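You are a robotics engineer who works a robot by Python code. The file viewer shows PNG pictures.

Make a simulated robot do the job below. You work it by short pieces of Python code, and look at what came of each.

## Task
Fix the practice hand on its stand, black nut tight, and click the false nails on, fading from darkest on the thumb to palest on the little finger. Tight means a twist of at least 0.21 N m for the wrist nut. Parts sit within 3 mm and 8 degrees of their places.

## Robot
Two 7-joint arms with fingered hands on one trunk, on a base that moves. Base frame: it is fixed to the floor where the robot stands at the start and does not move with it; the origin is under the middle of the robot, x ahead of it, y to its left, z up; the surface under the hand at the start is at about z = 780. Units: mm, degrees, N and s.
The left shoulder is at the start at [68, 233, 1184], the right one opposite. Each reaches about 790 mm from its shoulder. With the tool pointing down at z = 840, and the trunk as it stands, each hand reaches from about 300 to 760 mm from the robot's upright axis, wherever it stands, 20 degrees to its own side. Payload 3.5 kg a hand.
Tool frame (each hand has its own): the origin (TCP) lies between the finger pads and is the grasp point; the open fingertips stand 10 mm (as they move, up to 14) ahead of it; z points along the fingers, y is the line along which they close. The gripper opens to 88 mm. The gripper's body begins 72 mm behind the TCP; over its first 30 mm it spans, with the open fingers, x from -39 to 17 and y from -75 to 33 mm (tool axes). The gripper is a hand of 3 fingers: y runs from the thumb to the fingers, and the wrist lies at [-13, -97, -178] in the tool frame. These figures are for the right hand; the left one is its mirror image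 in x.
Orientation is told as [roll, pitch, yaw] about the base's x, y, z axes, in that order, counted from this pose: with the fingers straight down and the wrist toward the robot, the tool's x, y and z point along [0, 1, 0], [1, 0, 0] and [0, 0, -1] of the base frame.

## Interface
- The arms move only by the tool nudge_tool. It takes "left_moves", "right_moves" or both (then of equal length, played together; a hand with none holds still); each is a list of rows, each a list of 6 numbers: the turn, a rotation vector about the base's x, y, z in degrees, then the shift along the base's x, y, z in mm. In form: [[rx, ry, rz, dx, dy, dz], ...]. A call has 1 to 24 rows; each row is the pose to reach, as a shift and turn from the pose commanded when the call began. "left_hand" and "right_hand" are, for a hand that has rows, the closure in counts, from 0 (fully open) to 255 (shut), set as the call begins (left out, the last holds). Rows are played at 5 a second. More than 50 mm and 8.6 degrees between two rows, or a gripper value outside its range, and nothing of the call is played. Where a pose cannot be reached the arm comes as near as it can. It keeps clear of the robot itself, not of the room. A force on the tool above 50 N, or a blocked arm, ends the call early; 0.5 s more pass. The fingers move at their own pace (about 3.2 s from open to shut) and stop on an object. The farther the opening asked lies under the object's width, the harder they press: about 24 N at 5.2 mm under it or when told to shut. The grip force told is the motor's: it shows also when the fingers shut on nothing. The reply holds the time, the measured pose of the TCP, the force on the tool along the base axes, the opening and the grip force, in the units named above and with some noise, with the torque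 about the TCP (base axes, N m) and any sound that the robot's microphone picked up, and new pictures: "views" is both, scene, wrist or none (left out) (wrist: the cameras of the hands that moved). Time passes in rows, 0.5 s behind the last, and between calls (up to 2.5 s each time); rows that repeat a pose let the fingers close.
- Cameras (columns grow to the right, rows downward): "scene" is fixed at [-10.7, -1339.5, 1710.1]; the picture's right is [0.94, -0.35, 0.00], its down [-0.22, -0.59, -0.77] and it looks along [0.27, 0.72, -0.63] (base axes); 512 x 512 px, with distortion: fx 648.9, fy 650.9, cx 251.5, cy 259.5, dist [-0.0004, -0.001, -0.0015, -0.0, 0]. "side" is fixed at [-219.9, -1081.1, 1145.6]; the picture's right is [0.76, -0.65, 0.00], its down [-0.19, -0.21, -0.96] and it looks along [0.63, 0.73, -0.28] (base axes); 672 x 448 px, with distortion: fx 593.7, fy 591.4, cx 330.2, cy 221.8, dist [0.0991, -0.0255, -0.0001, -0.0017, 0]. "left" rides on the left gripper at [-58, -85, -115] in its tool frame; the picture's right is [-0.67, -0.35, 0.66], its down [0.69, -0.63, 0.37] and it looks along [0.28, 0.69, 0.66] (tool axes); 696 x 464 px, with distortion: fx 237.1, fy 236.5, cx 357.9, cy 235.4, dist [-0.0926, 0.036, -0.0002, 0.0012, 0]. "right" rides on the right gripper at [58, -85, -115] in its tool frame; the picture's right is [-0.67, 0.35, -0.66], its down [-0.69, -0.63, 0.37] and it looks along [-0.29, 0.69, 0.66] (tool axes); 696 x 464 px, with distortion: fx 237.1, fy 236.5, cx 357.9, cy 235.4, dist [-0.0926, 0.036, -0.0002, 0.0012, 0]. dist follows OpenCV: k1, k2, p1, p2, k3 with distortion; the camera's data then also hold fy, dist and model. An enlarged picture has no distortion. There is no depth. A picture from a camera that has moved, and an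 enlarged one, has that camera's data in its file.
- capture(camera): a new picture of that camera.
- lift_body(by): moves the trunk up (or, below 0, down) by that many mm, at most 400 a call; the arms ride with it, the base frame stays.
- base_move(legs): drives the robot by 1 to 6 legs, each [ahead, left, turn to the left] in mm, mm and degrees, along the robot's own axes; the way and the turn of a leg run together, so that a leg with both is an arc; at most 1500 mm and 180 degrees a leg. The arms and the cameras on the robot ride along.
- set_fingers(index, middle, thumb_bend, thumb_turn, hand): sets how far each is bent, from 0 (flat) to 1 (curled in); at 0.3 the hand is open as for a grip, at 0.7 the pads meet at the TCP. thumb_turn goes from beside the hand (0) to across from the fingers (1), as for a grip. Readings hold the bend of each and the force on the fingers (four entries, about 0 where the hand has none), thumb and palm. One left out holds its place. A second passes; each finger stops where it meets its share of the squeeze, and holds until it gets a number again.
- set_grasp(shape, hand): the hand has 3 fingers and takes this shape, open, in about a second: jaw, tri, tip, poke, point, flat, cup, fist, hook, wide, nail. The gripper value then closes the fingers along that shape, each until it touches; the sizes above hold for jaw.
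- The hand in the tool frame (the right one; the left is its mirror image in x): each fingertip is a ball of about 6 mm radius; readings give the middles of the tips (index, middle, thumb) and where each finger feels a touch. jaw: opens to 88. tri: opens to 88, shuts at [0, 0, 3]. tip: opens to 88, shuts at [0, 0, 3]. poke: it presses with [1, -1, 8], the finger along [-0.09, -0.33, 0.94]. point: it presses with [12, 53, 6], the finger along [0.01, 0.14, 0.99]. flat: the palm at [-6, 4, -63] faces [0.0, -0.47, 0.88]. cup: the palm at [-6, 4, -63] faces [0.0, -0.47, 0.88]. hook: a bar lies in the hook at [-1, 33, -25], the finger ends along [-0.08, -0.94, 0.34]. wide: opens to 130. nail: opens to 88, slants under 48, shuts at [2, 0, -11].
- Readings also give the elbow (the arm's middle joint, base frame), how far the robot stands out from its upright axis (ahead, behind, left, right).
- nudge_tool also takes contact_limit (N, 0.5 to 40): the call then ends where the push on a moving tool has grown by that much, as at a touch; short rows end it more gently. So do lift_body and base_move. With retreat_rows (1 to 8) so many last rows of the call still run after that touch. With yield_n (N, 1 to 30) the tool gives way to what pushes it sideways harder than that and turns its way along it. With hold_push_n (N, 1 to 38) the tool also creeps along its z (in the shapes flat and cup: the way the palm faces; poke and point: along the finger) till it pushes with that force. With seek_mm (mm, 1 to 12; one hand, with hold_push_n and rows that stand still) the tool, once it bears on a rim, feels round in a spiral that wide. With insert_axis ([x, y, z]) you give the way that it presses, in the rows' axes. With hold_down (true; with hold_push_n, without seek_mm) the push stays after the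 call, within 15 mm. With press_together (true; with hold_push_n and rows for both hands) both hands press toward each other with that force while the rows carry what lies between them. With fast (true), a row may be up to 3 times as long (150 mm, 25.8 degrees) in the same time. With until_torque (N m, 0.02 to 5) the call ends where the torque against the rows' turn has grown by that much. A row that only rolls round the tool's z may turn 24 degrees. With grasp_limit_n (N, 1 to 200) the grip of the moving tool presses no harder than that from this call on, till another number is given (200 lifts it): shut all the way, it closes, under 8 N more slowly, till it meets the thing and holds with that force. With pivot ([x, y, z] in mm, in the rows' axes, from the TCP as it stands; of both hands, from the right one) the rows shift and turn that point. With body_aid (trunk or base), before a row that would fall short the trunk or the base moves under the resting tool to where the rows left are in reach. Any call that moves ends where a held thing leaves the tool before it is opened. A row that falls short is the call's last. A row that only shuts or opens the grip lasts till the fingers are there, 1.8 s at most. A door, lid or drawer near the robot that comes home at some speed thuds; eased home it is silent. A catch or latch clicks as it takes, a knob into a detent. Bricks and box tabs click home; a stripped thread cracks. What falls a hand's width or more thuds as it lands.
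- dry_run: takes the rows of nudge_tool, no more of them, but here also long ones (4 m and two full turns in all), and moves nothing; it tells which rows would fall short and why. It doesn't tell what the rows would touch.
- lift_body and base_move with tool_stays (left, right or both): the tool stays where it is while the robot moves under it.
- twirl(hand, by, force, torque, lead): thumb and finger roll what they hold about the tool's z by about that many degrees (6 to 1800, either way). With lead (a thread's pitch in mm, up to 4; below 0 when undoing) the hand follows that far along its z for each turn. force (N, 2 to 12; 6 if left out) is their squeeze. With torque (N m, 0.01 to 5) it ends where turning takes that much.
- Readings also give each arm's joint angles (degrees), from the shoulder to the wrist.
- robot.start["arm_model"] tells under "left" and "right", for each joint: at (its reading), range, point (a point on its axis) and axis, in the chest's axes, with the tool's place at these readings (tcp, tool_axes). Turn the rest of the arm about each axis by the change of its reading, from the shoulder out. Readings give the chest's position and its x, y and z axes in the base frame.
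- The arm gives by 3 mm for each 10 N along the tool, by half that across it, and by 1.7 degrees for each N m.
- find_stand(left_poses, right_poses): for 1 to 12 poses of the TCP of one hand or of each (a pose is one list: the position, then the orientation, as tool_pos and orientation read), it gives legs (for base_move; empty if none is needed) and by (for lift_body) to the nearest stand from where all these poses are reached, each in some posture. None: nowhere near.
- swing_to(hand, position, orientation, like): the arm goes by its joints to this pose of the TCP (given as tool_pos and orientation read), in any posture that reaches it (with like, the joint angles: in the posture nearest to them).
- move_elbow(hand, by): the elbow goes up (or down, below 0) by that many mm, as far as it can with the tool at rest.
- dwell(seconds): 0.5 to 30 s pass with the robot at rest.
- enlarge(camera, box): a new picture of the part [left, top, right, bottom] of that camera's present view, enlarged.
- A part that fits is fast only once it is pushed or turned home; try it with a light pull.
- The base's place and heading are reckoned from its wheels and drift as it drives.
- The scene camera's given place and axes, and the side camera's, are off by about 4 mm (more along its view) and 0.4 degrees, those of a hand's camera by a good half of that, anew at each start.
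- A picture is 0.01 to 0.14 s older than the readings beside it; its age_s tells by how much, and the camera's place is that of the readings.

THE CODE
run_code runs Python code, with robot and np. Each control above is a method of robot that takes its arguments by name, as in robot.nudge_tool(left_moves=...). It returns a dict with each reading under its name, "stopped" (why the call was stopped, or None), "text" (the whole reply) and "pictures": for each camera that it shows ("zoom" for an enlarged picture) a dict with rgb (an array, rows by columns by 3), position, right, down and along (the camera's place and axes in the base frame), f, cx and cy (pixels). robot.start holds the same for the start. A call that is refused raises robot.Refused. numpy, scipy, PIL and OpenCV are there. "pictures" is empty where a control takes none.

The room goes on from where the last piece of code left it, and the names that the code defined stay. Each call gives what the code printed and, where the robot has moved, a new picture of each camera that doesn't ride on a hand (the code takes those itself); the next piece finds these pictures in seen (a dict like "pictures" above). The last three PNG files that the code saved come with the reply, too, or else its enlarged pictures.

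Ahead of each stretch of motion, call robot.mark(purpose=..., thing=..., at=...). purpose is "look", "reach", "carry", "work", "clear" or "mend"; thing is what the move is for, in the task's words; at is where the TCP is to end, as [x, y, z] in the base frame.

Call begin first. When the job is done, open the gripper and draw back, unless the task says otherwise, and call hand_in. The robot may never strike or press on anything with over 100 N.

Request:
begin()

```text
The code runs in /workdir/runs/start0.
t: 0.0
left_tool_pos: [534.1, -27.6, 1117.2]
left_orientation: [0.1, 0.1, 0.0]
left_wrist_force: [0.2, -0.4, -0.5]
left_ft_torque: [0.0, -0.01, 0.0]
left_finger_gap: 87.6
left_gripper_force: 0.0
left_shape: jaw
left_bend: [0.3, 0.3, 0.3, 0.97]
left_finger forces: [0.0, 0.0, 0.0, 0.0, 0.0, 0.0]
left_fingertips: [[-4.3, 48.8, 2.9], [8.8, 50.3, 3.2], [-0.2, -49.8, 1.2]]
left_joint angles: [103.1, 32.2, -64.4, 90.3, 101.0, -114.0, 114.7]
left_elbow: [360.8, 259.8, 1239.5]
right_tool_pos: [365.5, -439.6, 1007.2]
right_orientation: [0.0, 0.0, 0.1]
right_wrist_force: [-0.8, -0.3, 0.3]
right_ft_torque: [0.0, -0.01, -0.04]
right_finger_gap: 87.6
right_gripper_force: 0.0
right_shape: jaw
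right_bend: [0.3, 0.3, 0.3, 0.97]
right_finger forces: [0.1, 0.1, 0.1, 0.1, 0.1, 0.1]
right_fingertips: [[4.9, 48.9, 2.0], [-9.7, 50.1, 3.1], [-0.7, -49.9, 1.5]]
right_joint angles: [6.2, 146.8, -38.2, 129.3, 54.5, 2.3, 76.8]
right_elbow: [79.5, -419.9, 1405.6]
trunk travel left (down, up): [-244.0, 211.0]
robot x, y, heading: [0.1, -2.3, -0.2]
stands out: [597.0, 230.0, 319.0, 508.0]
chest position: [9.9, -1.6, 1167.3]
chest axes: [[0.9926, 0.0002, -0.1212], [0.0, 1.0, 0.0014], [0.1212, -0.0014, 0.9926]]
at 0 s; pictures: scene, side
```

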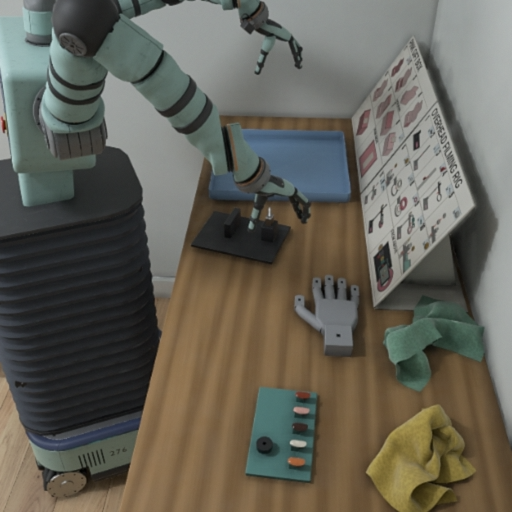

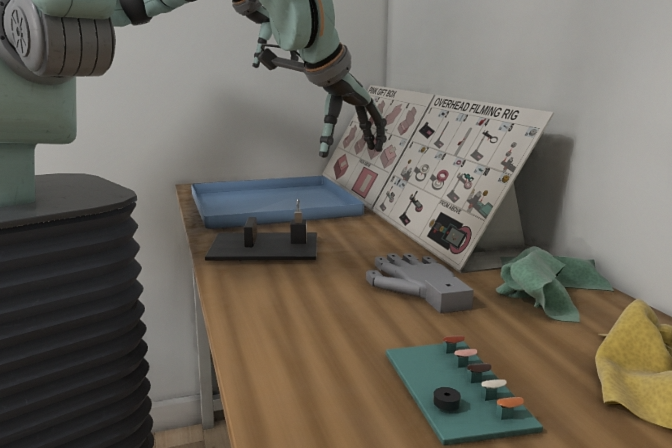

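```python
from PIL import Image
import json
print(robot.start.keys())
print(robot.start['arm_model'])
def save(p,name):
    Image.fromarray(np.asarray(p['rgb']).astype('uint8')).save(name)
def zoom(cam,box,name):
    r=robot.enlarge(camera=cam,box=box)
    p=r['pictures']['zoom']; save(p,name); return p
for k,p in robot.start['pictures'].items():
    print(k,{a:b for a,b in p.items() if a!='rgb'})
z1=zoom('scene',[185,180,305,280],'z1.png')
z2=zoom('scene',[280,260,380,360],'z2.png')
z3=zoom('scene',[230,380,340,490],'z3.png')
print({a:b for a,b in z1.items() if a!='rgb'}, z1['rgb'].shape)
```

```text
dict_keys(['stopped', 'text', 't', 'left_tool_pos', 'left_orientation', 'left_wrist_force', 'left_ft_torque', 'left_finger_gap', 'left_gripper_force', 'left_shape', 'left_bend', 'left_finger forces', 'left_fingertips', 'left_joint angles', 'left_elbow', 'right_tool_pos', 'right_orientation', 'right_wrist_force', 'right_ft_torque', 'right_finger_gap', 'right_gripper_force', 'right_shape', 'right_bend', 'right_finger forces', 'right_fingertips', 'right_joint angles', 'right_elbow', 'trunk travel left (down, up)', 'robot x, y, heading', 'stands out', 'chest position', 'chest axes', 'pictures', 'arm_model'])
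{'left': {'at': [103.1, 32.16, -64.36, 90.35, 101.02, -113.95, 114.69], 'range': [[-66.0, 170.0], [-23.0, 147.0], [-147.0, 147.0], [2.0, 144.0], [-164.0, 164.0], [-164.0, 164.0], [-172.0, 172.0]], 'point': [[36.9, 174.6, 0.7], [56.2, 234.8, 24.0], [141.1, 251.3, 50.0], [343.0, 261.6, 116.4], [381.4, 177.7, 142.6], [405.2, -11.4, 180.6], [443.4, -11.5, 141.1]], 'axis': [[0.0006, -0.9557, -0.2942], [-0.2292, -0.2865, 0.9303], [-0.9402, -0.1823, -0.2878], [0.3157, -0.1486, -0.9372], [-0.1223, 0.973, -0.1955], [-0.9132, 0.3614, -0.1883], [-0.6954, 0.0012, 0.7187]], 'slides': [False, False, False, False, False, False, False], 'tcp': [523.2, -24.4, 16.0], 'tool_axes': [[0.0, 1.0, -0.0017], [0.9924, 0.0002, 0.1229], [0.1229, -0.0017, -0.9924]]}, 'right': {'at': [6.17, 146.79, -38.24, 129.3, 54.54, 2.26, 76.79], 'range': [[-66.0, 170.0], [-23.0, 147.0], [-147.0, 147.0], [2.0, 144.0], [-164.0, 164.0], [-164.0, 164.0], [-172.0, 172.0]], 'point': [[36.8, -171.4, 1.2], [38.9, -238.8, 1.4], [32.5, -288.2, 76.7], [41.7, -417.9, 245.1], [118.4, -442.3, 192.9], [252.3, -449.0, 52.2], [290.6, -449.1, 12.7]], 'axis': [[-0.0009, -0.9549, 0.2968], [-0.9939, -0.0317, -0.1052], [-0.0707, -0.5477, 0.8337], [0.5493, 0.6763, 0.4909], [0.6892, -0.0344, -0.7238], [0.954, -0.1965, 0.2266], [0.6949, -0.001, -0.7191]], 'slides': [False, False, False, False, False, False, False], 'tcp': [370.2, -436.6, -112.5], 'tool_axes': [[-0.001, 1.0, -0.0023], [0.9925, 0.0012, 0.1222], [0.1222, -0.0022, -0.9925]]}}
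scene {'position': array([  -10.7, -1339.5,  1710.1]), 'right': array([ 0.9364, -0.3509,  0.    ]), 'down': array([-0.2226, -0.5939, -0.7731]), 'along': array([ 0.2713,  0.724 , -0.6342]), 'f': 648.9, 'cx': 251.5, 'cy': 259.5, 'fy': 650.9, 'dist': array([-0.0004, -0.001 , -0.0015, -0.    ,  0.    ]), 'model': 'radial', 'age_s': 0.108}
right {'position': array([ 280.7, -381.7, 1123.3]), 'right': array([ 0.3511, -0.6702,  0.6539]), 'down': array([-0.6295, -0.6859, -0.3649]), 'along': array([ 0.6931, -0.2835, -0.6628]), 'f': 237.1, 'cx': 357.9, 'cy': 235.4, 'fy': 236.5, 'dist': array([-0.0926,  0.036 , -0.0002,  0.0012,  0.    ]), 'model': 'radial', 'age_s': 0.115}
left {'position': array([ 448. ,  -85.6, 1231. ]), 'right': array([-0.3494, -0.6691, -0.656 ]), 'down': array([-0.6294,  0.6862, -0.3645]), 'along': array([ 0.6941,  0.2856, -0.6609]), 'f': 237.1, 'cx': 357.9, 'cy': 235.4, 'fy': 236.5, 'dist': array([-0.0926,  0.036 , -0.0002,  0.0012,  0.    ]), 'model': 'radial', 'age_s': 0.106}
side {'position': array([ -219.9, -1081.1,  1145.6]), 'right': array([ 0.7562, -0.6544,  0.    ]), 'down': array([-0.1851, -0.2139, -0.9592]), 'along': array([ 0.6276,  0.7253, -0.2829]), 'f': 593.7, 'cx': 330.2, 'cy': 221.8, 'fy': 591.4, 'dist': array([ 0.0991, -0.0255, -0.0001, -0.0017,  0.    ]), 'model': 'radial', 'age_s': 0.094}
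{'position': array([  -10.7, -1339.5,  1710.1]), 'right': array([ 0.9364, -0.3509,  0.    ]), 'down': array([-0.2226, -0.5939, -0.7731]), 'along': array([ 0.2713,  0.724 , -0.6342]), 'f': 2767.0, 'cx': 283.6, 'cy': 381.2, 'age_s': 0.108} (512, 512, 3)
at 0 s; pictures: z1.png, z2.png, z3.png
```

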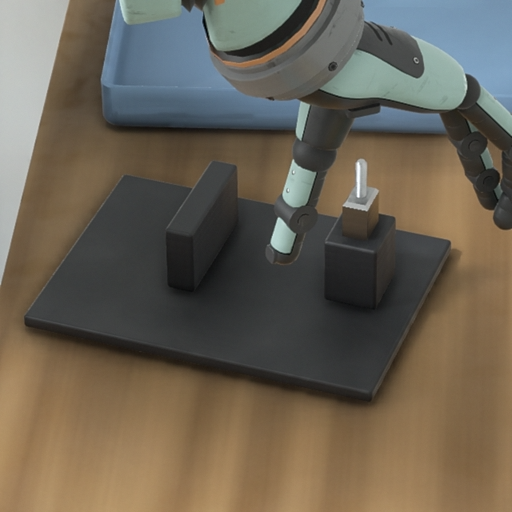

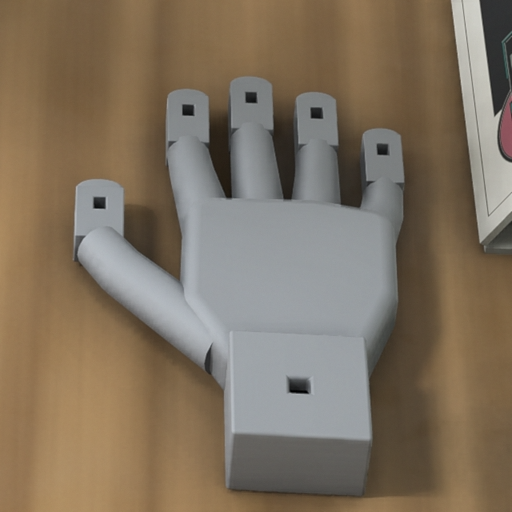

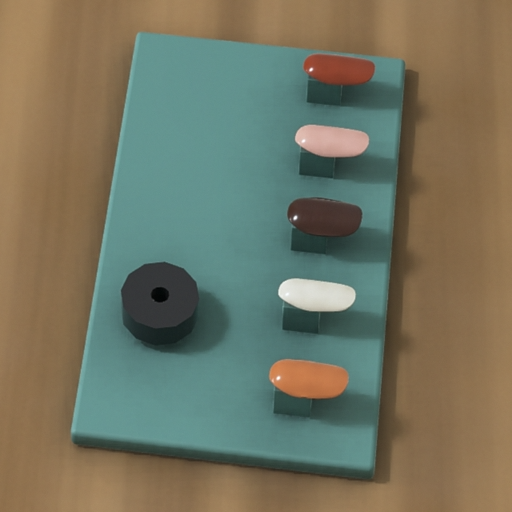

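```python
s1=zoom('side',[195,180,330,270],'z1.png')
s2=zoom('side',[355,235,485,322],'z2.png')
s3=zoom('side',[380,325,555,445],'z3.png')
```

```text
at 0 s; pictures: z1.png, z2.png, z3.png
```

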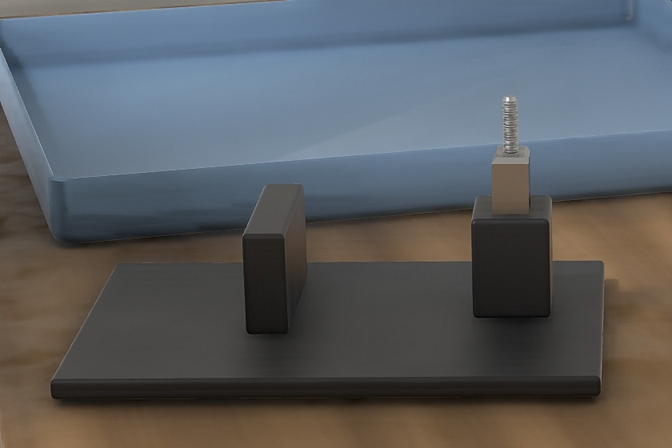

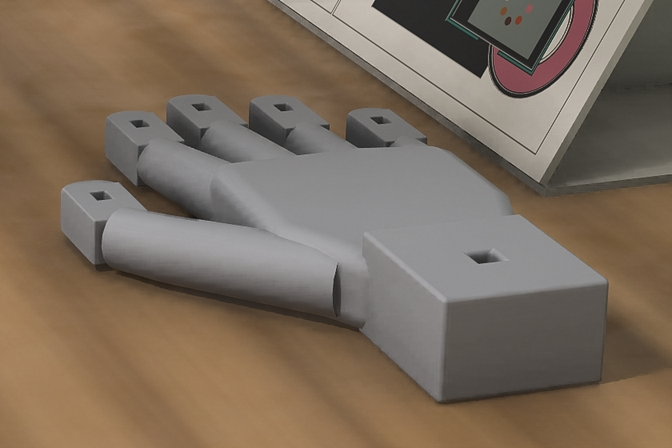

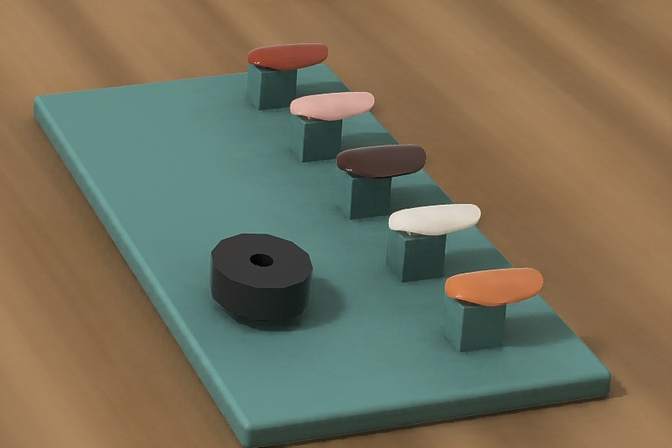

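```python
r0=robot.capture(camera='right')['pictures']['right']; save(r0,'a.png')
l0=robot.capture(camera='left')['pictures']['left']; save(l0,'b.png')
zoom('side',[320,80,560,280],'c.png')
```

```text
at 0 s; pictures: a.png, b.png, c.png
```

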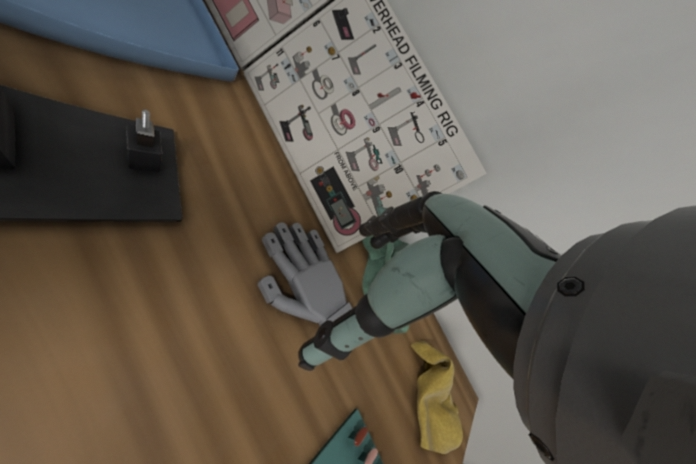

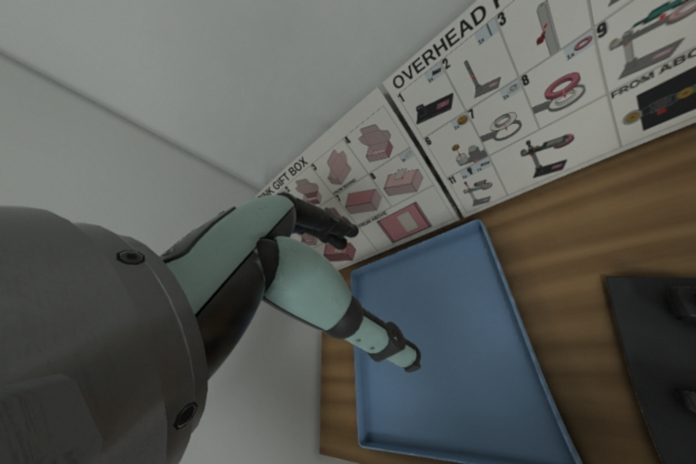

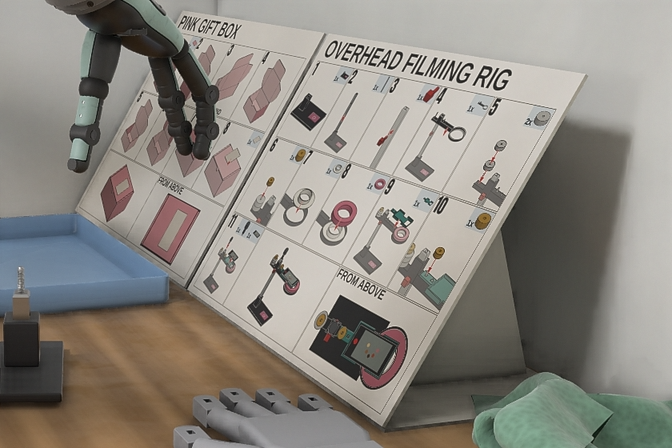

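```python
import cv2
from PIL import ImageDraw
from scipy.spatial.transform import Rotation as Rot
from scipy.optimize import least_squares
np.set_printoptions(precision=2,suppress=True,linewidth=160)
def ray(p,u,v):
    fy=p.get('fy',p['f'])
    if 'dist' in p and p['dist'] is not None:
        K=np.array([[p['f'],0,p['cx']],[0,fy,p['cy']],[0,0,1.]])
        x,y=cv2.undistortPointsIter(np.array([[[u,v]]],float),K,np.array(p['dist'],float),None,None,(3,100,1e-9))[0,0]
    else:
        x=(u-p['cx'])/p['f']; y=(v-p['cy'])/fy
    d=np.array(p['along'])+x*np.array(p['right'])+y*np.array(p['down'])
    return np.array(p['position'],float),d/np.linalg.norm(d)
def proj(p,X):
    X=np.atleast_2d(np.array(X,float))-np.array(p['position'])
    c=np.stack([X@p['right'],X@p['down'],X@p['along']],1)
    fy=p.get('fy',p['f'])
    K=np.array([[p['f'],0,p['cx']],[0,fy,p['cy']],[0,0,1.]])
    d=np.array(p['dist'],float) if p.get('dist') is not None else np.zeros(5)
    return cv2.projectPoints(c,np.zeros(3),np.zeros(3),K,d)[0][:,0,:]
def onz(p,u,v,z):
    o,d=ray(p,u,v); return o+d*(z-o[2])/d[2]
def tri(obs):
    A=np.zeros((3,3));b=np.zeros(3);R=[ray(*o) for o in obs]
    for o,d in R:
        M=np.eye(3)-np.outer(d,d);A+=M;b+=M@o
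    X=np.linalg.solve(A,b)
    return X,np.array([np.linalg.norm(np.cross(X-o,d)) for o,d in R])
rz1=zoom('right',[0,70,240,230],'a.png')
rz2=zoom('right',[230,215,380,335],'b.png')
lz1=zoom('left',[560,260,696,464],'c.png')
print(rz1['rgb'].shape,rz2['rgb'].shape,lz1['rgb'].shape)
print('stud top',tri([(z1,361,161),(s1,509.5,97)]))
print('hand hole',tri([(z2,299,385),(s2,486,256.5)]))
print('nut',tri([(z3,160,294.5),(s3,261,260)]))
print('plate corner',tri([(z1,372,395),(s1,602,378)]),tri([(z1,25,319),(s1,51,380)]))
```

```text
(460, 696, 3) (460, 696, 3) (460, 696, 3)
stud top (array([ 453.7 , -212.06,  864.77]), array([2.69, 2.69]))
hand hole (array([ 453.25, -576.19,  803.57]), array([2.19, 2.19]))
nut (array([ 232.87, -746.98,  793.87]), array([2.3, 2.3]))
plate corner (array([ 425.41, -301.76,  780.81]), array([3.18, 3.18])) (array([ 271.31, -176.13,  782.01]), array([3.93, 3.93]))
at 0 s; pictures: a.png, b.png, c.png
```

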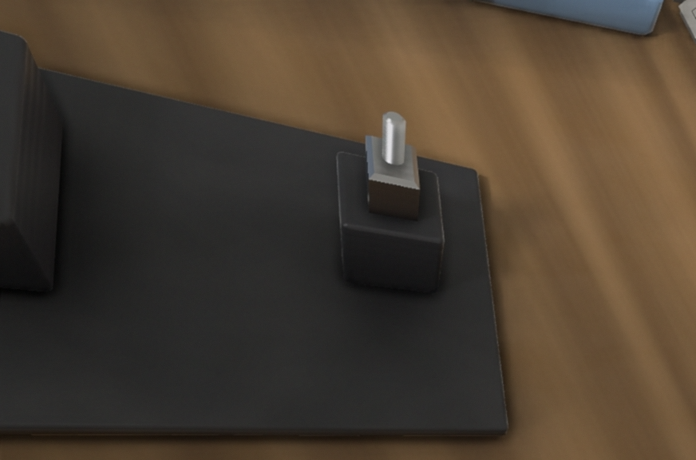

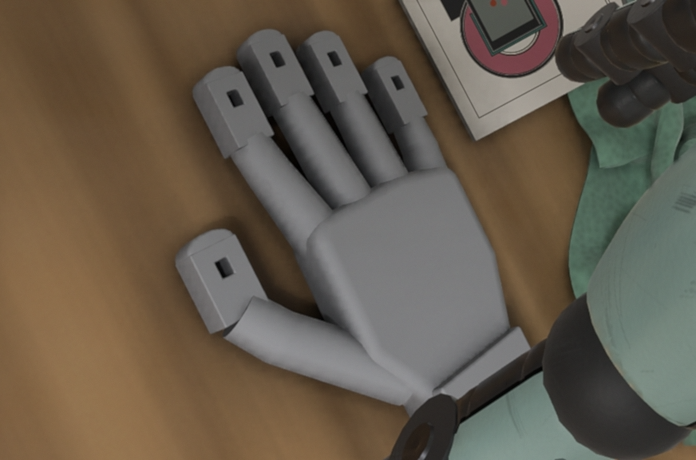

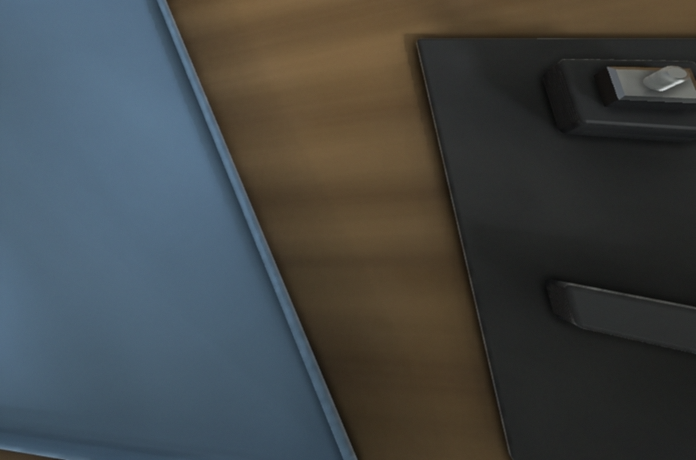

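```python
for p in (z1,z2,z3): p['cam']='scene'
for p in (s1,s2,s3): p['cam']='side'
for p in (rz1,rz2,r0): p['cam']='right'
for p in (lz1,l0): p['cam']='left'
sc0=robot.start['pictures']['scene']; sc0['cam']='scene'
sd0=robot.start['pictures']['side']; sd0['cam']='side'
OBS={
'h_th':[(z2,99.5,203),(s2,99.5,196),(rz2,224,267.5)],
'h_ix':[(z2,188,110),(s2,139,123.5),(rz2,235,98)],
'h_mi':[(z2,251,97.5),(s2,201,107.5),(rz2,277.5,59.5)],
'h_ri':[(z2,316.5,113),(s2,283,107.5),(rz2,335,58.5)],
'h_li':[(z2,383,149.5),(s2,381,120),(rz2,397.5,82.5)],
'h_w':[(z2,299,385),(s2,486,256.5)],
'h_c1':[(z2,232,433),(s2,444,300)],
'h_c2':[(z2,371,439),(s2,607,281)],
'h_c3':[(z2,366,337),(s2,517,214),(rz2,518,327)],
'h_c4':[(z2,230,331),(s2,363,232),(rz2,437,389)],
'stud':[(z1,361,162),(s1,509.5,97.5),(rz1,394,118),(lz1,674,73)],
'pA':[(z1,372,395),(s1,602,378),(rz1,505,429)],
'pB':[(z1,451,240),(s1,603,262),(rz1,478,170),(lz1,418,39)],
'pC':[(z1,124,176),(s1,117,263)],
'pD':[(z1,25,319),(s1,51,380)],
'nut':[(z3,160,294.5),(s3,261,260)],
'mA':[(z3,138,33),(s3,35,97)],
'mB':[(z3,72,434),(s3,246,432)],
'mC':[(z3,374,469),(s3,610,375)],
}
CAL={c:np.zeros(6) for c in ('scene','side','right','left')}
def corr(p,cal=None):
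    c=(cal or CAL)[p['cam']]
    R=np.stack([p['right'],p['down'],p['along']],1)
    U,_,Vt=np.linalg.svd(R); R=U@Vt
    q=dict(p); q['position']=np.array(p['position'])+R@c[3:]
    R2=R@Rot.from_rotvec(np.radians(c[:3])).as_matrix()
    q['right'],q['down'],q['along']=R2.T
    return q
def BA(OBS,verbose=True):
    names=list(OBS); cams=list(CAL)
    X0=np.array([tri([(corr(p),u,v) for p,u,v in OBS[n]])[0] for n in names])
    sig={'scene':[.4]*3+[4,4,6],'side':[.4]*3+[4,4,6],'right':[.23]*3+[2.3,2.3,3],'left':[.23]*3+[2.3,2.3,3]}
    def res(x):
        cal={c:x[6*i:6*i+6] for i,c in enumerate(cams)}
        X=x[6*len(cams):].reshape(-1,3); r=[]; cache={}
        for n,P in zip(names,X):
            for p,u,v in OBS[n]:
                if id(p) not in cache: cache[id(p)]=corr(p,cal)
                r+=list((proj(cache[id(p)],P)[0]-[u,v])/1.2)
        for c in cams: r+=list(cal[c]/sig[c])
        return np.array(r)
    s=least_squares(res,np.concatenate([np.concatenate([CAL[c] for c in cams]),X0.ravel()]),loss='soft_l1',f_scale=2)
    for i,c in enumerate(cams): CAL[c]=s.x[6*i:6*i+6]
    P=dict(zip(names,s.x[6*len(cams):].reshape(-1,3)))
    if verbose:
        print(CAL)
        for n in names: print(n,P[n],[np.round(np.linalg.norm(proj(corr(p),P[n])[0]-[u,v]),1).item() for p,u,v in OBS[n]])
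    return P
P=BA(OBS)
def ortho(p,z,x0,x1,y0,y1,s):
    xs=np.arange(x0,x1,1/s); ys=np.arange(y1,y0,-1/s)
    X,Y=np.meshgrid(xs,ys)
    uv=proj(corr(p),np.stack([X.ravel(),Y.ravel(),np.full(X.size,z)],1)).astype('float32')
    return cv2.remap(np.asarray(p['rgb']).astype('uint8'),uv[:,0].reshape(X.shape),uv[:,1].reshape(X.shape),cv2.INTER_CUBIC)
def grid(im,x0,x1,y0,y1,s,step):
    I=Image.fromarray(im); d=ImageDraw.Draw(I,'RGBA')
    for x in range(int(np.ceil(x0/step)*step),int(x1),step):
        d.line([((x-x0)*s,0),((x-x0)*s,I.size[1])],fill=(255,255,0,70)); d.text(((x-x0)*s+2,0),str(x),fill=(255,255,0,255))
    for y in range(int(np.ceil(y0/step)*step),int(y1),step):
        d.line([(0,(y1-y)*s),(I.size[0],(y1-y)*s)],fill=(255,255,0,70)); d.text((0,(y1-y)*s),str(y),fill=(255,255,0,255))
    return I
grid(ortho(sc0,778,-200,900,-1000,300,0.7),-200,900,-1000,300,0.7,100).save('a.png')
```

```text
{'scene': array([ 0.24, -0.44,  0.12, -0.62, -0.49, -0.07]), 'side': array([ 0.19, -0.09, -0.05, -4.16, -0.05, -1.92]), 'right': array([ 0.03, -0.09, -0.23, -0.87, -0.14,  1.66]), 'left': array([ 0.11, -0.02, -0.1 , -0.1 , -1.76, -0.63])}
h_th [ 420.48 -440.89  795.76] [0.2, 1.2, 1.5]
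h_ix [ 478.09 -401.38  795.72] [0.3, 0.4, 0.6]
h_mi [ 506.28 -403.33  795.47] [0.4, 0.4, 0.3]
h_ri [ 527.7  -421.71  795.42] [0.2, 0.3, 0.6]
h_li [ 543.29 -451.8   795.25] [0.3, 0.5, 0.3]
h_w [ 443.16 -574.64  810.64] [1.0, 0.7]
h_c1 [ 409.14 -587.27  810.46] [0.5, 0.4]
h_c2 [ 456.13 -607.61  809.8 ] [0.3, 0.2]
h_c3 [ 478.01 -559.42  810.06] [1.8, 1.4, 0.6]
h_c4 [ 431.75 -538.21  809.74] [0.4, 1.2, 1.6]
stud [ 443.79 -211.25  871.45] [0.7, 0.1, 0.4, 0.2]
pA [ 416.38 -298.19  787.12] [1.4, 2.2, 2.7]
pB [ 508.19 -188.45  787.4 ] [1.1, 0.8, 0.6, 0.5]
pC [354.82 -62.82 788.12] [0.1, 0.1]
pD [ 262.79 -172.89  788.44] [1.0, 0.7]
nut [ 224.82 -744.62  800.1 ] [0.1, 0.0]
mA [ 263.96 -619.99  785.65] [0.2, 0.2]
mB [ 180.03 -776.55  783.69] [0.9, 0.6]
mC [ 272.22 -825.31  784.19] [0.5, 0.4]
at 0 s; pictures: a.png
```

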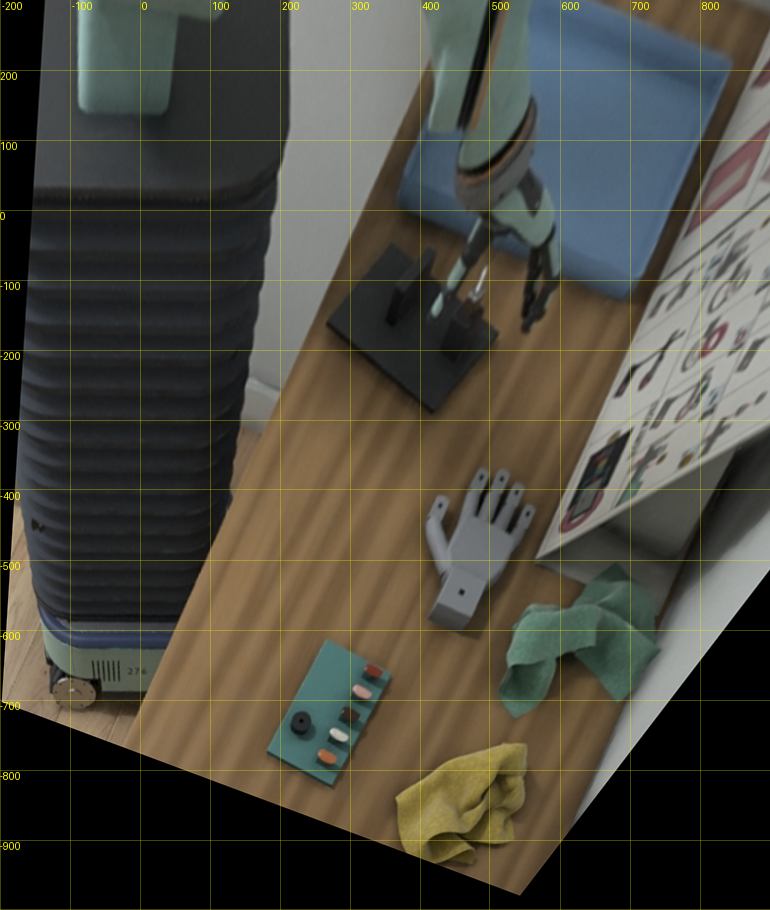

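```python
grid(ortho(z2,792,390,580,-630,-370,3.5),390,580,-630,-370,3.5,20).save('a.png')
n1=zoom('side',[425,368,535,441],'b.png'); n1['cam']='side'
n2=zoom('scene',[245,388,330,473],'c.png'); n2['cam']='scene'
```

```text
at 0 s; pictures: a.png, b.png, c.png
```

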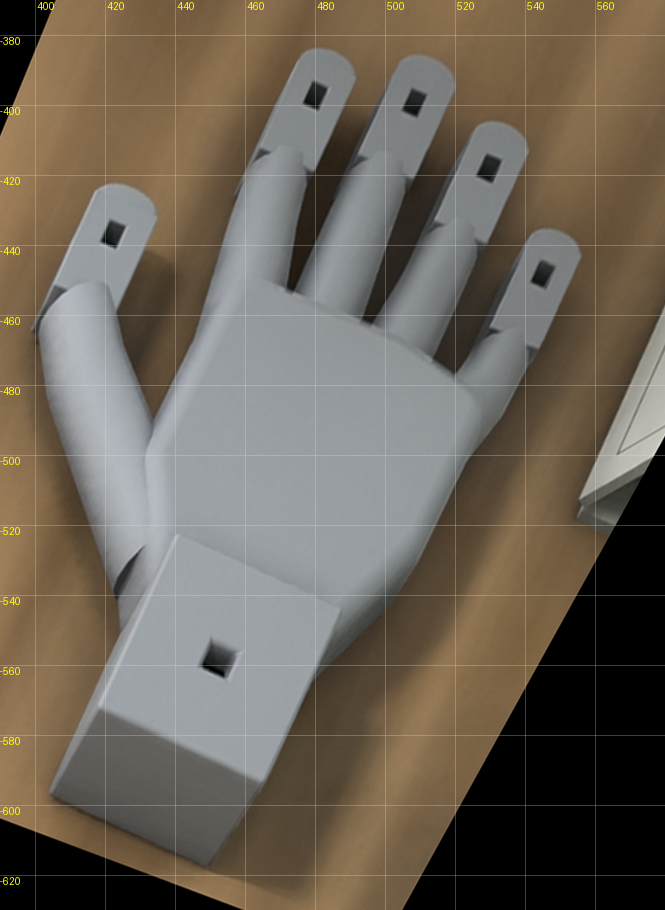

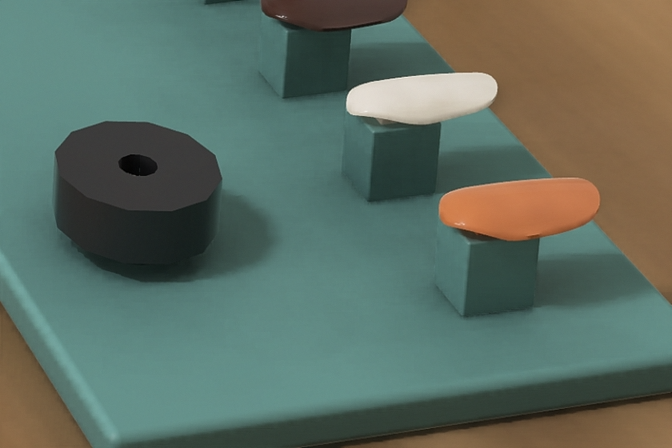

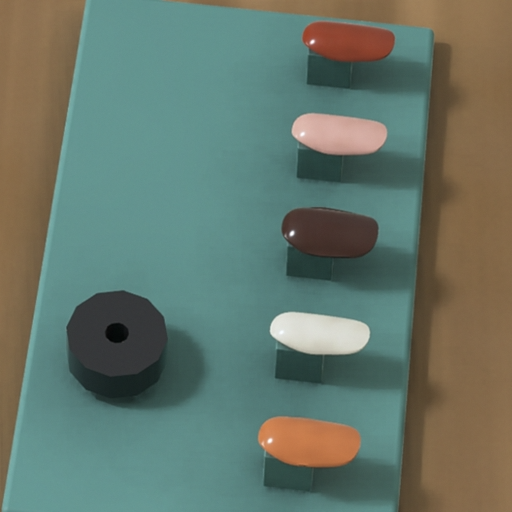

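```python
def T(*obs): 
    X,e=tri([(corr(p),u,v) for p,u,v in obs]); return X,e
def Z(p,u,v,z): return onz(corr(p),u,v,z)
for nm,a,b in [('oFL',(465,317),(265,487)),('oFR',(532,309),(312,490)),('oTL',(470,243),(263,455)),('wFL',(370,200),(277,378)),('wFR',(435,193),(322,382)),('wTL',(375,127),(275,347)),('dFL',(283,98),(287,275)),('dFR',(347,91),(333,279)),
 ('oL',(439,208),(259,440)),('oR',(600,194),(361,444)),('wL',(346,103),(270,330)),('wR',(497,88),(370,335)),('nut',(138,165),(117,332))]:
    print(nm,*T((n1,*a),(n2,*b)))
print(Z(n1,437,278,784.5),Z(n1,465,317,784.5))
print('nut width',Z(n2,67,334,800),Z(n2,167,331,800))
t1=zoom('side',[250,185,340,255],'a.png'); t1['cam']='side'
t2=zoom('scene',[235,195,305,265],'b.png'); t2['cam']='scene'
t3=zoom('right',[95,100,205,180],'c.png'); t3['cam']='right'
```

```text
oFL [ 248.06 -794.86  786.15] [0.03 0.03]
oFR [ 259.82 -799.75  785.12] [0.23 0.23]
oTL [ 247.28 -794.66  800.6 ] [0.38 0.38]
wFL [ 264.27 -764.8   786.54] [0.01 0.01]
wFR [ 275.55 -770.15  785.94] [0.17 0.17]
wTL [ 263.11 -765.15  801.65] [0.18 0.18]
dFL [ 280.19 -734.62  786.32] [0.09 0.09]
dFR [ 292.03 -740.04  785.63] [0.17 0.17]
oL [ 247.09 -790.1   803.68] [1.21 1.21]
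oR [ 272.25 -802.49  803.22] [0.56 0.56]
wL [ 263.5  -759.57  802.96] [0.61 0.61]
wR [ 288.63 -771.88  802.61] [0.67 0.67]
nut [ 224.91 -744.57  800.14] [0.19 0.19]
[ 256.1  -784.15  784.5 ] [ 250.21 -793.59  784.5 ]
nut width [ 211.86 -740.06  800.  ] [ 237.88 -748.77  800.  ]
at 0 s; pictures: a.png, b.png, c.png
```

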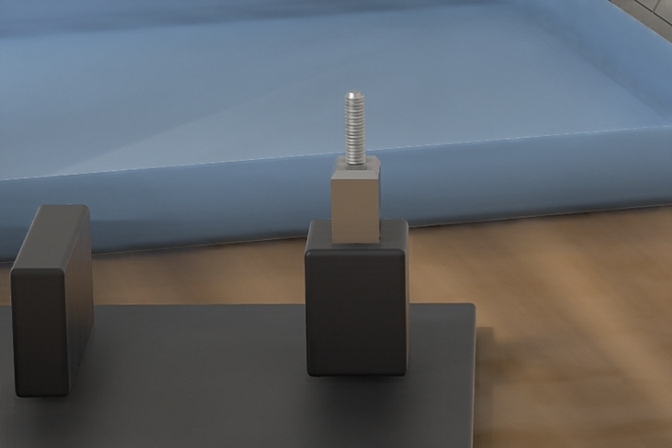

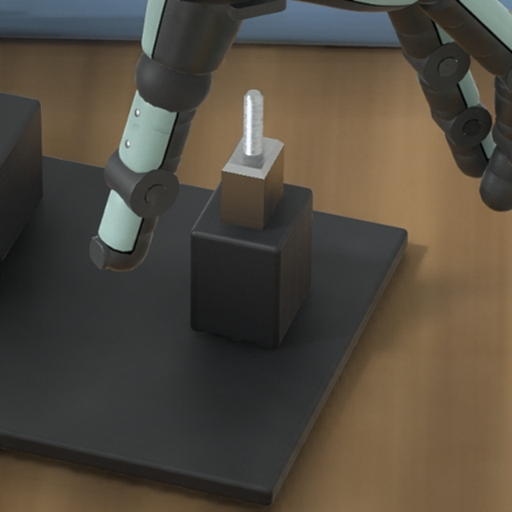

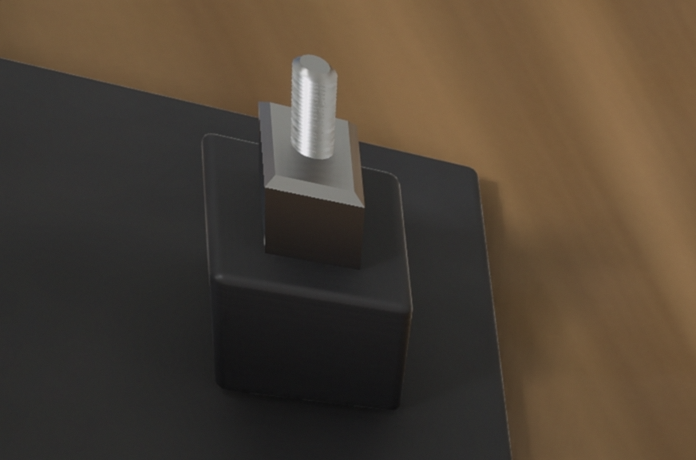

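```python
OBS.update({
'tFL':[(t1,331,179),(t2,222,170),(t3,266,189)],
'tFR':[(t1,378,179),(t2,265,179),(t3,363,207)],
'tBL':[(t2,242,137),(t3,259,102)],
'tBR':[(t2,284,143),(t3,352,122)],
'tbFL':[(t1,331,243),(t2,222,221),(t3,266,252)],
'tbFR':[(t1,378,243),(t2,263,229),(t3,360,267)],
'stud':[(t1,354.5,94),(t2,253.5,95),(t3,314,67),(lz1,674,73)],
'r1':[(z1,168,231),(s1,244,236)],'r2':[(z1,193,235),(s1,285,236)],'r3':[(z1,237,165),(s1,303,184)],'r4':[(z1,212,161),(s1,263,184)],
'oFL':[(n1,465,317),(n2,265,487)],'wFL':[(n1,370,200),(n2,277,378)],'dFL':[(n1,283,98),(n2,287,275)],
'h_b1':[(z2,227,489),(s2,440,403)],'h_b2':[(z2,362,495),(s2,602,381)],
})
P=BA(OBS)
def ang(v): return np.degrees(np.arctan2(v[1],v[0]))
print('stand',ang(P['pD']-P['pA']),ang(P['pC']-P['pB']),ang(P['pB']-P['pA'])+90,ang(P['pC']-P['pD'])+90)
print('hand',ang(P['h_c4']-P['h_c1']),ang(P['h_c3']-P['h_c2']),ang(P['h_c2']-P['h_c1'])+90,ang(P['h_c3']-P['h_c4'])+90)
print(np.linalg.norm(P['h_c4']-P['h_c1']),np.linalg.norm(P['h_c2']-P['h_c1']))
print('mat',ang(P['mA']-P['mB']),ang(P['mC']-P['mB'])+90)
print(robot.start['text'])
```

```text
{'scene': array([ 0.21, -0.42,  0.09, -1.02, -0.59,  0.27]), 'side': array([ 0.2 , -0.1 , -0.11, -4.01,  0.39, -1.69]), 'right': array([ 0.02, -0.14, -0.24, -0.42, -0.05,  1.36]), 'left': array([ 0.11, -0.02, -0.09, -0.16, -1.54, -0.16])}
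h_th [ 420.38 -441.17  795.63] [0.1, 1.2, 1.4]
h_ix [ 478.02 -401.59  795.56] [0.1, 0.4, 0.5]
h_mi [ 506.21 -403.53  795.33] [0.1, 0.3, 0.3]
h_ri [ 527.61 -421.93  795.32] [0.3, 0.4, 0.6]
h_li [ 543.17 -452.03  795.2 ] [0.4, 0.4, 0.4]
h_w [ 443.06 -574.86  810.61] [0.7, 0.5]
h_c1 [ 409.06 -587.5   810.42] [0.7, 0.6]
h_c2 [ 456.03 -607.83  809.8 ] [0.6, 0.4]
h_c3 [ 477.83 -559.7   810.09] [2.1, 1.6, 0.6]
h_c4 [ 431.6  -538.52  809.72] [0.4, 1.1, 1.6]
stud [ 444.   -210.89  870.9 ] [0.6, 0.7, 0.1, 0.2]
pA [ 416.39 -298.28  786.8 ] [1.7, 2.3, 3.1]
pB [ 508.43 -188.12  786.87] [0.6, 0.5, 0.5, 0.6]
pC [354.73 -63.11 787.69] [0.3, 0.2]
pD [ 262.76 -173.19  788.01] [1.2, 0.7]
nut [ 224.83 -744.87  800.06] [0.0, 0.0]
mA [ 263.95 -620.29  785.55] [0.1, 0.1]
mB [ 180.06 -776.83  783.68] [0.9, 0.6]
mC [ 272.21 -825.52  784.25] [0.7, 0.5]
tFL [ 431.93 -214.75  847.69] [0.4, 0.9, 0.4]
tFR [ 443.01 -222.98  847.25] [0.7, 0.5, 0.6]
tBL [ 445.26 -198.54  846.8 ] [0.8, 0.5]
tBR [ 456.01 -206.61  846.82] [0.4, 0.2]
tbFL [ 432.35 -214.08  827.63] [0.6, 0.4, 0.2]
tbFR [ 443.23 -222.75  827.62] [0.6, 1.1, 0.8]
r1 [ 345.76 -174.58  826.48] [0.7, 0.5]
r2 [ 357.6  -183.77  826.45] [0.7, 0.5]
r3 [ 401.66 -130.42  827.16] [0.4, 0.3]
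r4 [ 389.58 -120.67  827.09] [1.0, 0.7]
oFL [ 248.06 -795.11  786.17] [0.0, 0.0]
wFL [ 264.26 -765.03  786.56] [0.1, 0.2]
dFL [ 280.19 -734.9   786.3 ] [0.2, 0.3]
h_b1 [ 409.65 -587.42  779.16] [0.6, 0.5]
h_b2 [ 455.37 -608.69  779.77] [1.3, 0.9]
stand 140.84591923986773 140.87677895776244 140.1209918804063 140.11760550660387
hand 65.2889140914922 65.62476233674606 66.60256085423086 65.38589920481826
53.92327919306507 51.1797104521564
mat 61.81331623091076 62.15032816840673
t: 0.0
left_tool_pos: [534.1, -27.6, 1117.2]
left_orientation: [0.1, 0.1, 0.0]
left_wrist_force: [0.2, -0.4, -0.5]
left_ft_torque: [0.0, -0.01, 0.0]
left_finger_gap: 87.6
left_gripper_force: 0.0
left_shape: jaw
left_bend: [0.3, 0.3, 0.3, 0.97]
left_finger forces: [0.0, 0.0, 0.0, 0.0, 0.0, 0.0]
left_fingertips: [[-4.3, 48.8, 2.9], [8.8, 50.3, 3.2], [-0.2, -49.8, 1.2]]
left_joint angles: [103.1, 32.2, -64.4, 90.3, 101.0, -114.0, 114.7]
left_elbow: [360.8, 259.8, 1239.5]
right_tool_pos: [365.5, -439.6, 1007.2]
right_orientation: [0.0, 0.0, 0.1]
right_wrist_force: [-0.8, -0.3, 0.3]
right_ft_torque: [0.0, -0.01, -0.04]
right_finger_gap: 87.6
right_gripper_force: 0.0
right_shape: jaw
right_bend: [0.3, 0.3, 0.3, 0.97]
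right_finger forces: [0.1, 0.1, 0.1, 0.1, 0.1, 0.1]
right_fingertips: [[4.9, 48.9, 2.0], [-9.7, 50.1, 3.1], [-0.7, -49.9, 1.5]]
right_joint angles: [6.2, 146.8, -38.2, 129.3, 54.5, 2.3, 76.8]
right_elbow: [79.5, -419.9, 1405.6]
trunk travel left (down, up): [-244.0, 211.0]
robot x, y, heading: [0.1, -2.3, -0.2]
stands out: [597.0, 230.0, 319.0, 508.0]
chest position: [9.9, -1.6, 1167.3]
chest axes: [[0.9926, 0.0002, -0.1212], [0.0, 1.0, 0.0014], [0.1212, -0.0014, 0.9926]]
at 0 s; pictures: none, as the robot has not moved
```

```python
R0=np.array([[0,1,0],[1,0,0],[0,0,-1.]]).T
def Rt(o): return Rot.from_euler('xyz',o,degrees=True).as_matrix()@R0
def ori(R): return Rot.from_matrix(R@R0.T).as_euler('xyz',degrees=True)
def u(a): return np.array([np.cos(np.radians(a)),np.sin(np.radians(a)),0])
poses=[[448,-564,798,0,0,-24.4],[435,-204,905,0,0,50.5],[435,-204,845,0,0,50.5],[225,-745,797,0,0,-60],[444,-211,868,0,0,0],
[262,-795,806,0,0,-118],[326,-675,806,0,0,-118],[304,-194,849,0,0,50.5],[281,-128,849,0,0,50.5],[290,-101,849,0,0,50.5],[346,-78,849,0,0,50.5],[281,-128,890,0,0,50.5]]
r=robot.find_stand(right_poses=poses); print(r['text'])
st=robot.start
p0=np.array(st['right_tool_pos']); Rc0=Rt(st['right_orientation'])
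def row(p,o,p0=p0,Rc=Rc0): return list(Rot.from_matrix(Rt(o)@Rc.T).as_rotvec(degrees=True))+list(np.array(p,float)-p0)
for q in poses:
    print(q,robot.dry_run(right_moves=[row(q[:3],q[3:])])['text'])
```

```text
legs: [[0.0, -150.0, 0.0]]
by: 0.0
[448, -564, 798, 0, 0, -24.4] every row is in reach
right fingertips at the last pose, as now bent (base frame): [[493.0, -578.0, 798.0], [488.0, -592.0, 797.0], [401.0, -542.0, 799.0]]
[435, -204, 905, 0, 0, 50.5] right hand would fall short: row 1 (row 1: joint 2 at its end (1 is at the shoulder); short by 19.0 mm and 4.0 degrees; another posture of the arm reaches the last pose; with body_aid the robot looks for a place from which the rows are in reach)
right fingertips at the last pose, as now bent (base frame): [[461.0, -162.0, 905.0], [472.0, -170.0, 904.0], [402.0, -241.0, 906.0]]
[435, -204, 845, 0, 0, 50.5] right hand would fall short: row 1 (row 1: joint 1, 2 at its end (1 is at the shoulder); short by 39.0 mm and 6.0 degrees; another posture of the arm reaches the last pose; with body_aid the robot looks for a place from which the rows are in reach)
right fingertips at the last pose, as now bent (base frame): [[461.0, -162.0, 845.0], [472.0, -170.0, 844.0], [402.0, -241.0, 846.0]]
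[225, -745, 797, 0, 0, -60] every row is in reach
right fingertips at the last pose, as now bent (base frame): [[252.0, -784.0, 797.0], [241.0, -792.0, 796.0], [199.0, -700.0, 798.0]]
[444, -211, 868, 0, 0, 0] right hand would fall short: row 1 (row 1: joint 1, 2 at its end (1 is at the shoulder); short by 40.0 mm and 0.0 degrees; another posture of the arm reaches the last pose; with body_aid the robot looks for a place from which the rows are in reach)
right fingertips at the last pose, as now bent (base frame): [[492.0, -205.0, 868.0], [493.0, -219.0, 867.0], [393.0, -210.0, 869.0]]
[262, -795, 806, 0, 0, -118] every row is in reach
right fingertips at the last pose, as now bent (base frame): [[242.0, -839.0, 806.0], [229.0, -834.0, 805.0], [284.0, -750.0, 807.0]]
[326, -675, 806, 0, 0, -118] every row is in reach
right fingertips at the last pose, as now bent (base frame): [[306.0, -719.0, 806.0], [293.0, -714.0, 805.0], [348.0, -630.0, 807.0]]
[304, -194, 849, 0, 0, 50.5] every row is in reach
right fingertips at the last pose, as now bent (base frame): [[330.0, -152.0, 849.0], [341.0, -160.0, 848.0], [271.0, -231.0, 850.0]]
[281, -128, 849, 0, 0, 50.5] right hand would fall short: row 1 (row 1: joint 2, 4 at its end (1 is at the shoulder); short by 202.0 mm and 28.0 degrees; the last pose is in reach with the trunk moved by 50.0 mm; with body_aid the robot looks for a place from which the rows are in reach)
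right fingertips at the last pose, as now bent (base frame): [[307.0, -86.0, 849.0], [318.0, -94.0, 848.0], [248.0, -165.0, 850.0]]
[290, -101, 849, 0, 0, 50.5] right hand would fall short: row 1 (row 1: joint 2, 4 at its end (1 is at the shoulder); short by 214.0 mm and 28.0 degrees; another posture of the arm reaches the last pose; with body_aid the robot looks for a place from which the rows are in reach)
right fingertips at the last pose, as now bent (base frame): [[316.0, -59.0, 849.0], [327.0, -67.0, 848.0], [257.0, -138.0, 850.0]]
[346, -78, 849, 0, 0, 50.5] right hand would fall short: row 1 (row 1: joint 1, 2 at its end (1 is at the shoulder); short by 98.0 mm and 12.0 degrees; another posture of the arm reaches the last pose; with body_aid the robot looks for a place from which the rows are in reach)
right fingertips at the last pose, as now bent (base frame): [[372.0, -36.0, 849.0], [383.0, -44.0, 848.0], [313.0, -115.0, 850.0]]
[281, -128, 890, 0, 0, 50.5] right hand would fall short: row 1 (row 1: joint 4 at its end (1 is at the shoulder); short by 219.0 mm and 32.0 degrees; the last pose is in reach with the trunk moved by 50.0 mm; with body_aid the robot looks for a place from which the rows are in reach)
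right fingertips at the last pose, as now bent (base frame): [[307.0, -86.0, 890.0], [318.0, -94.0, 889.0], [248.0, -165.0, 891.0]]
at 0 s; pictures: scene, side
```

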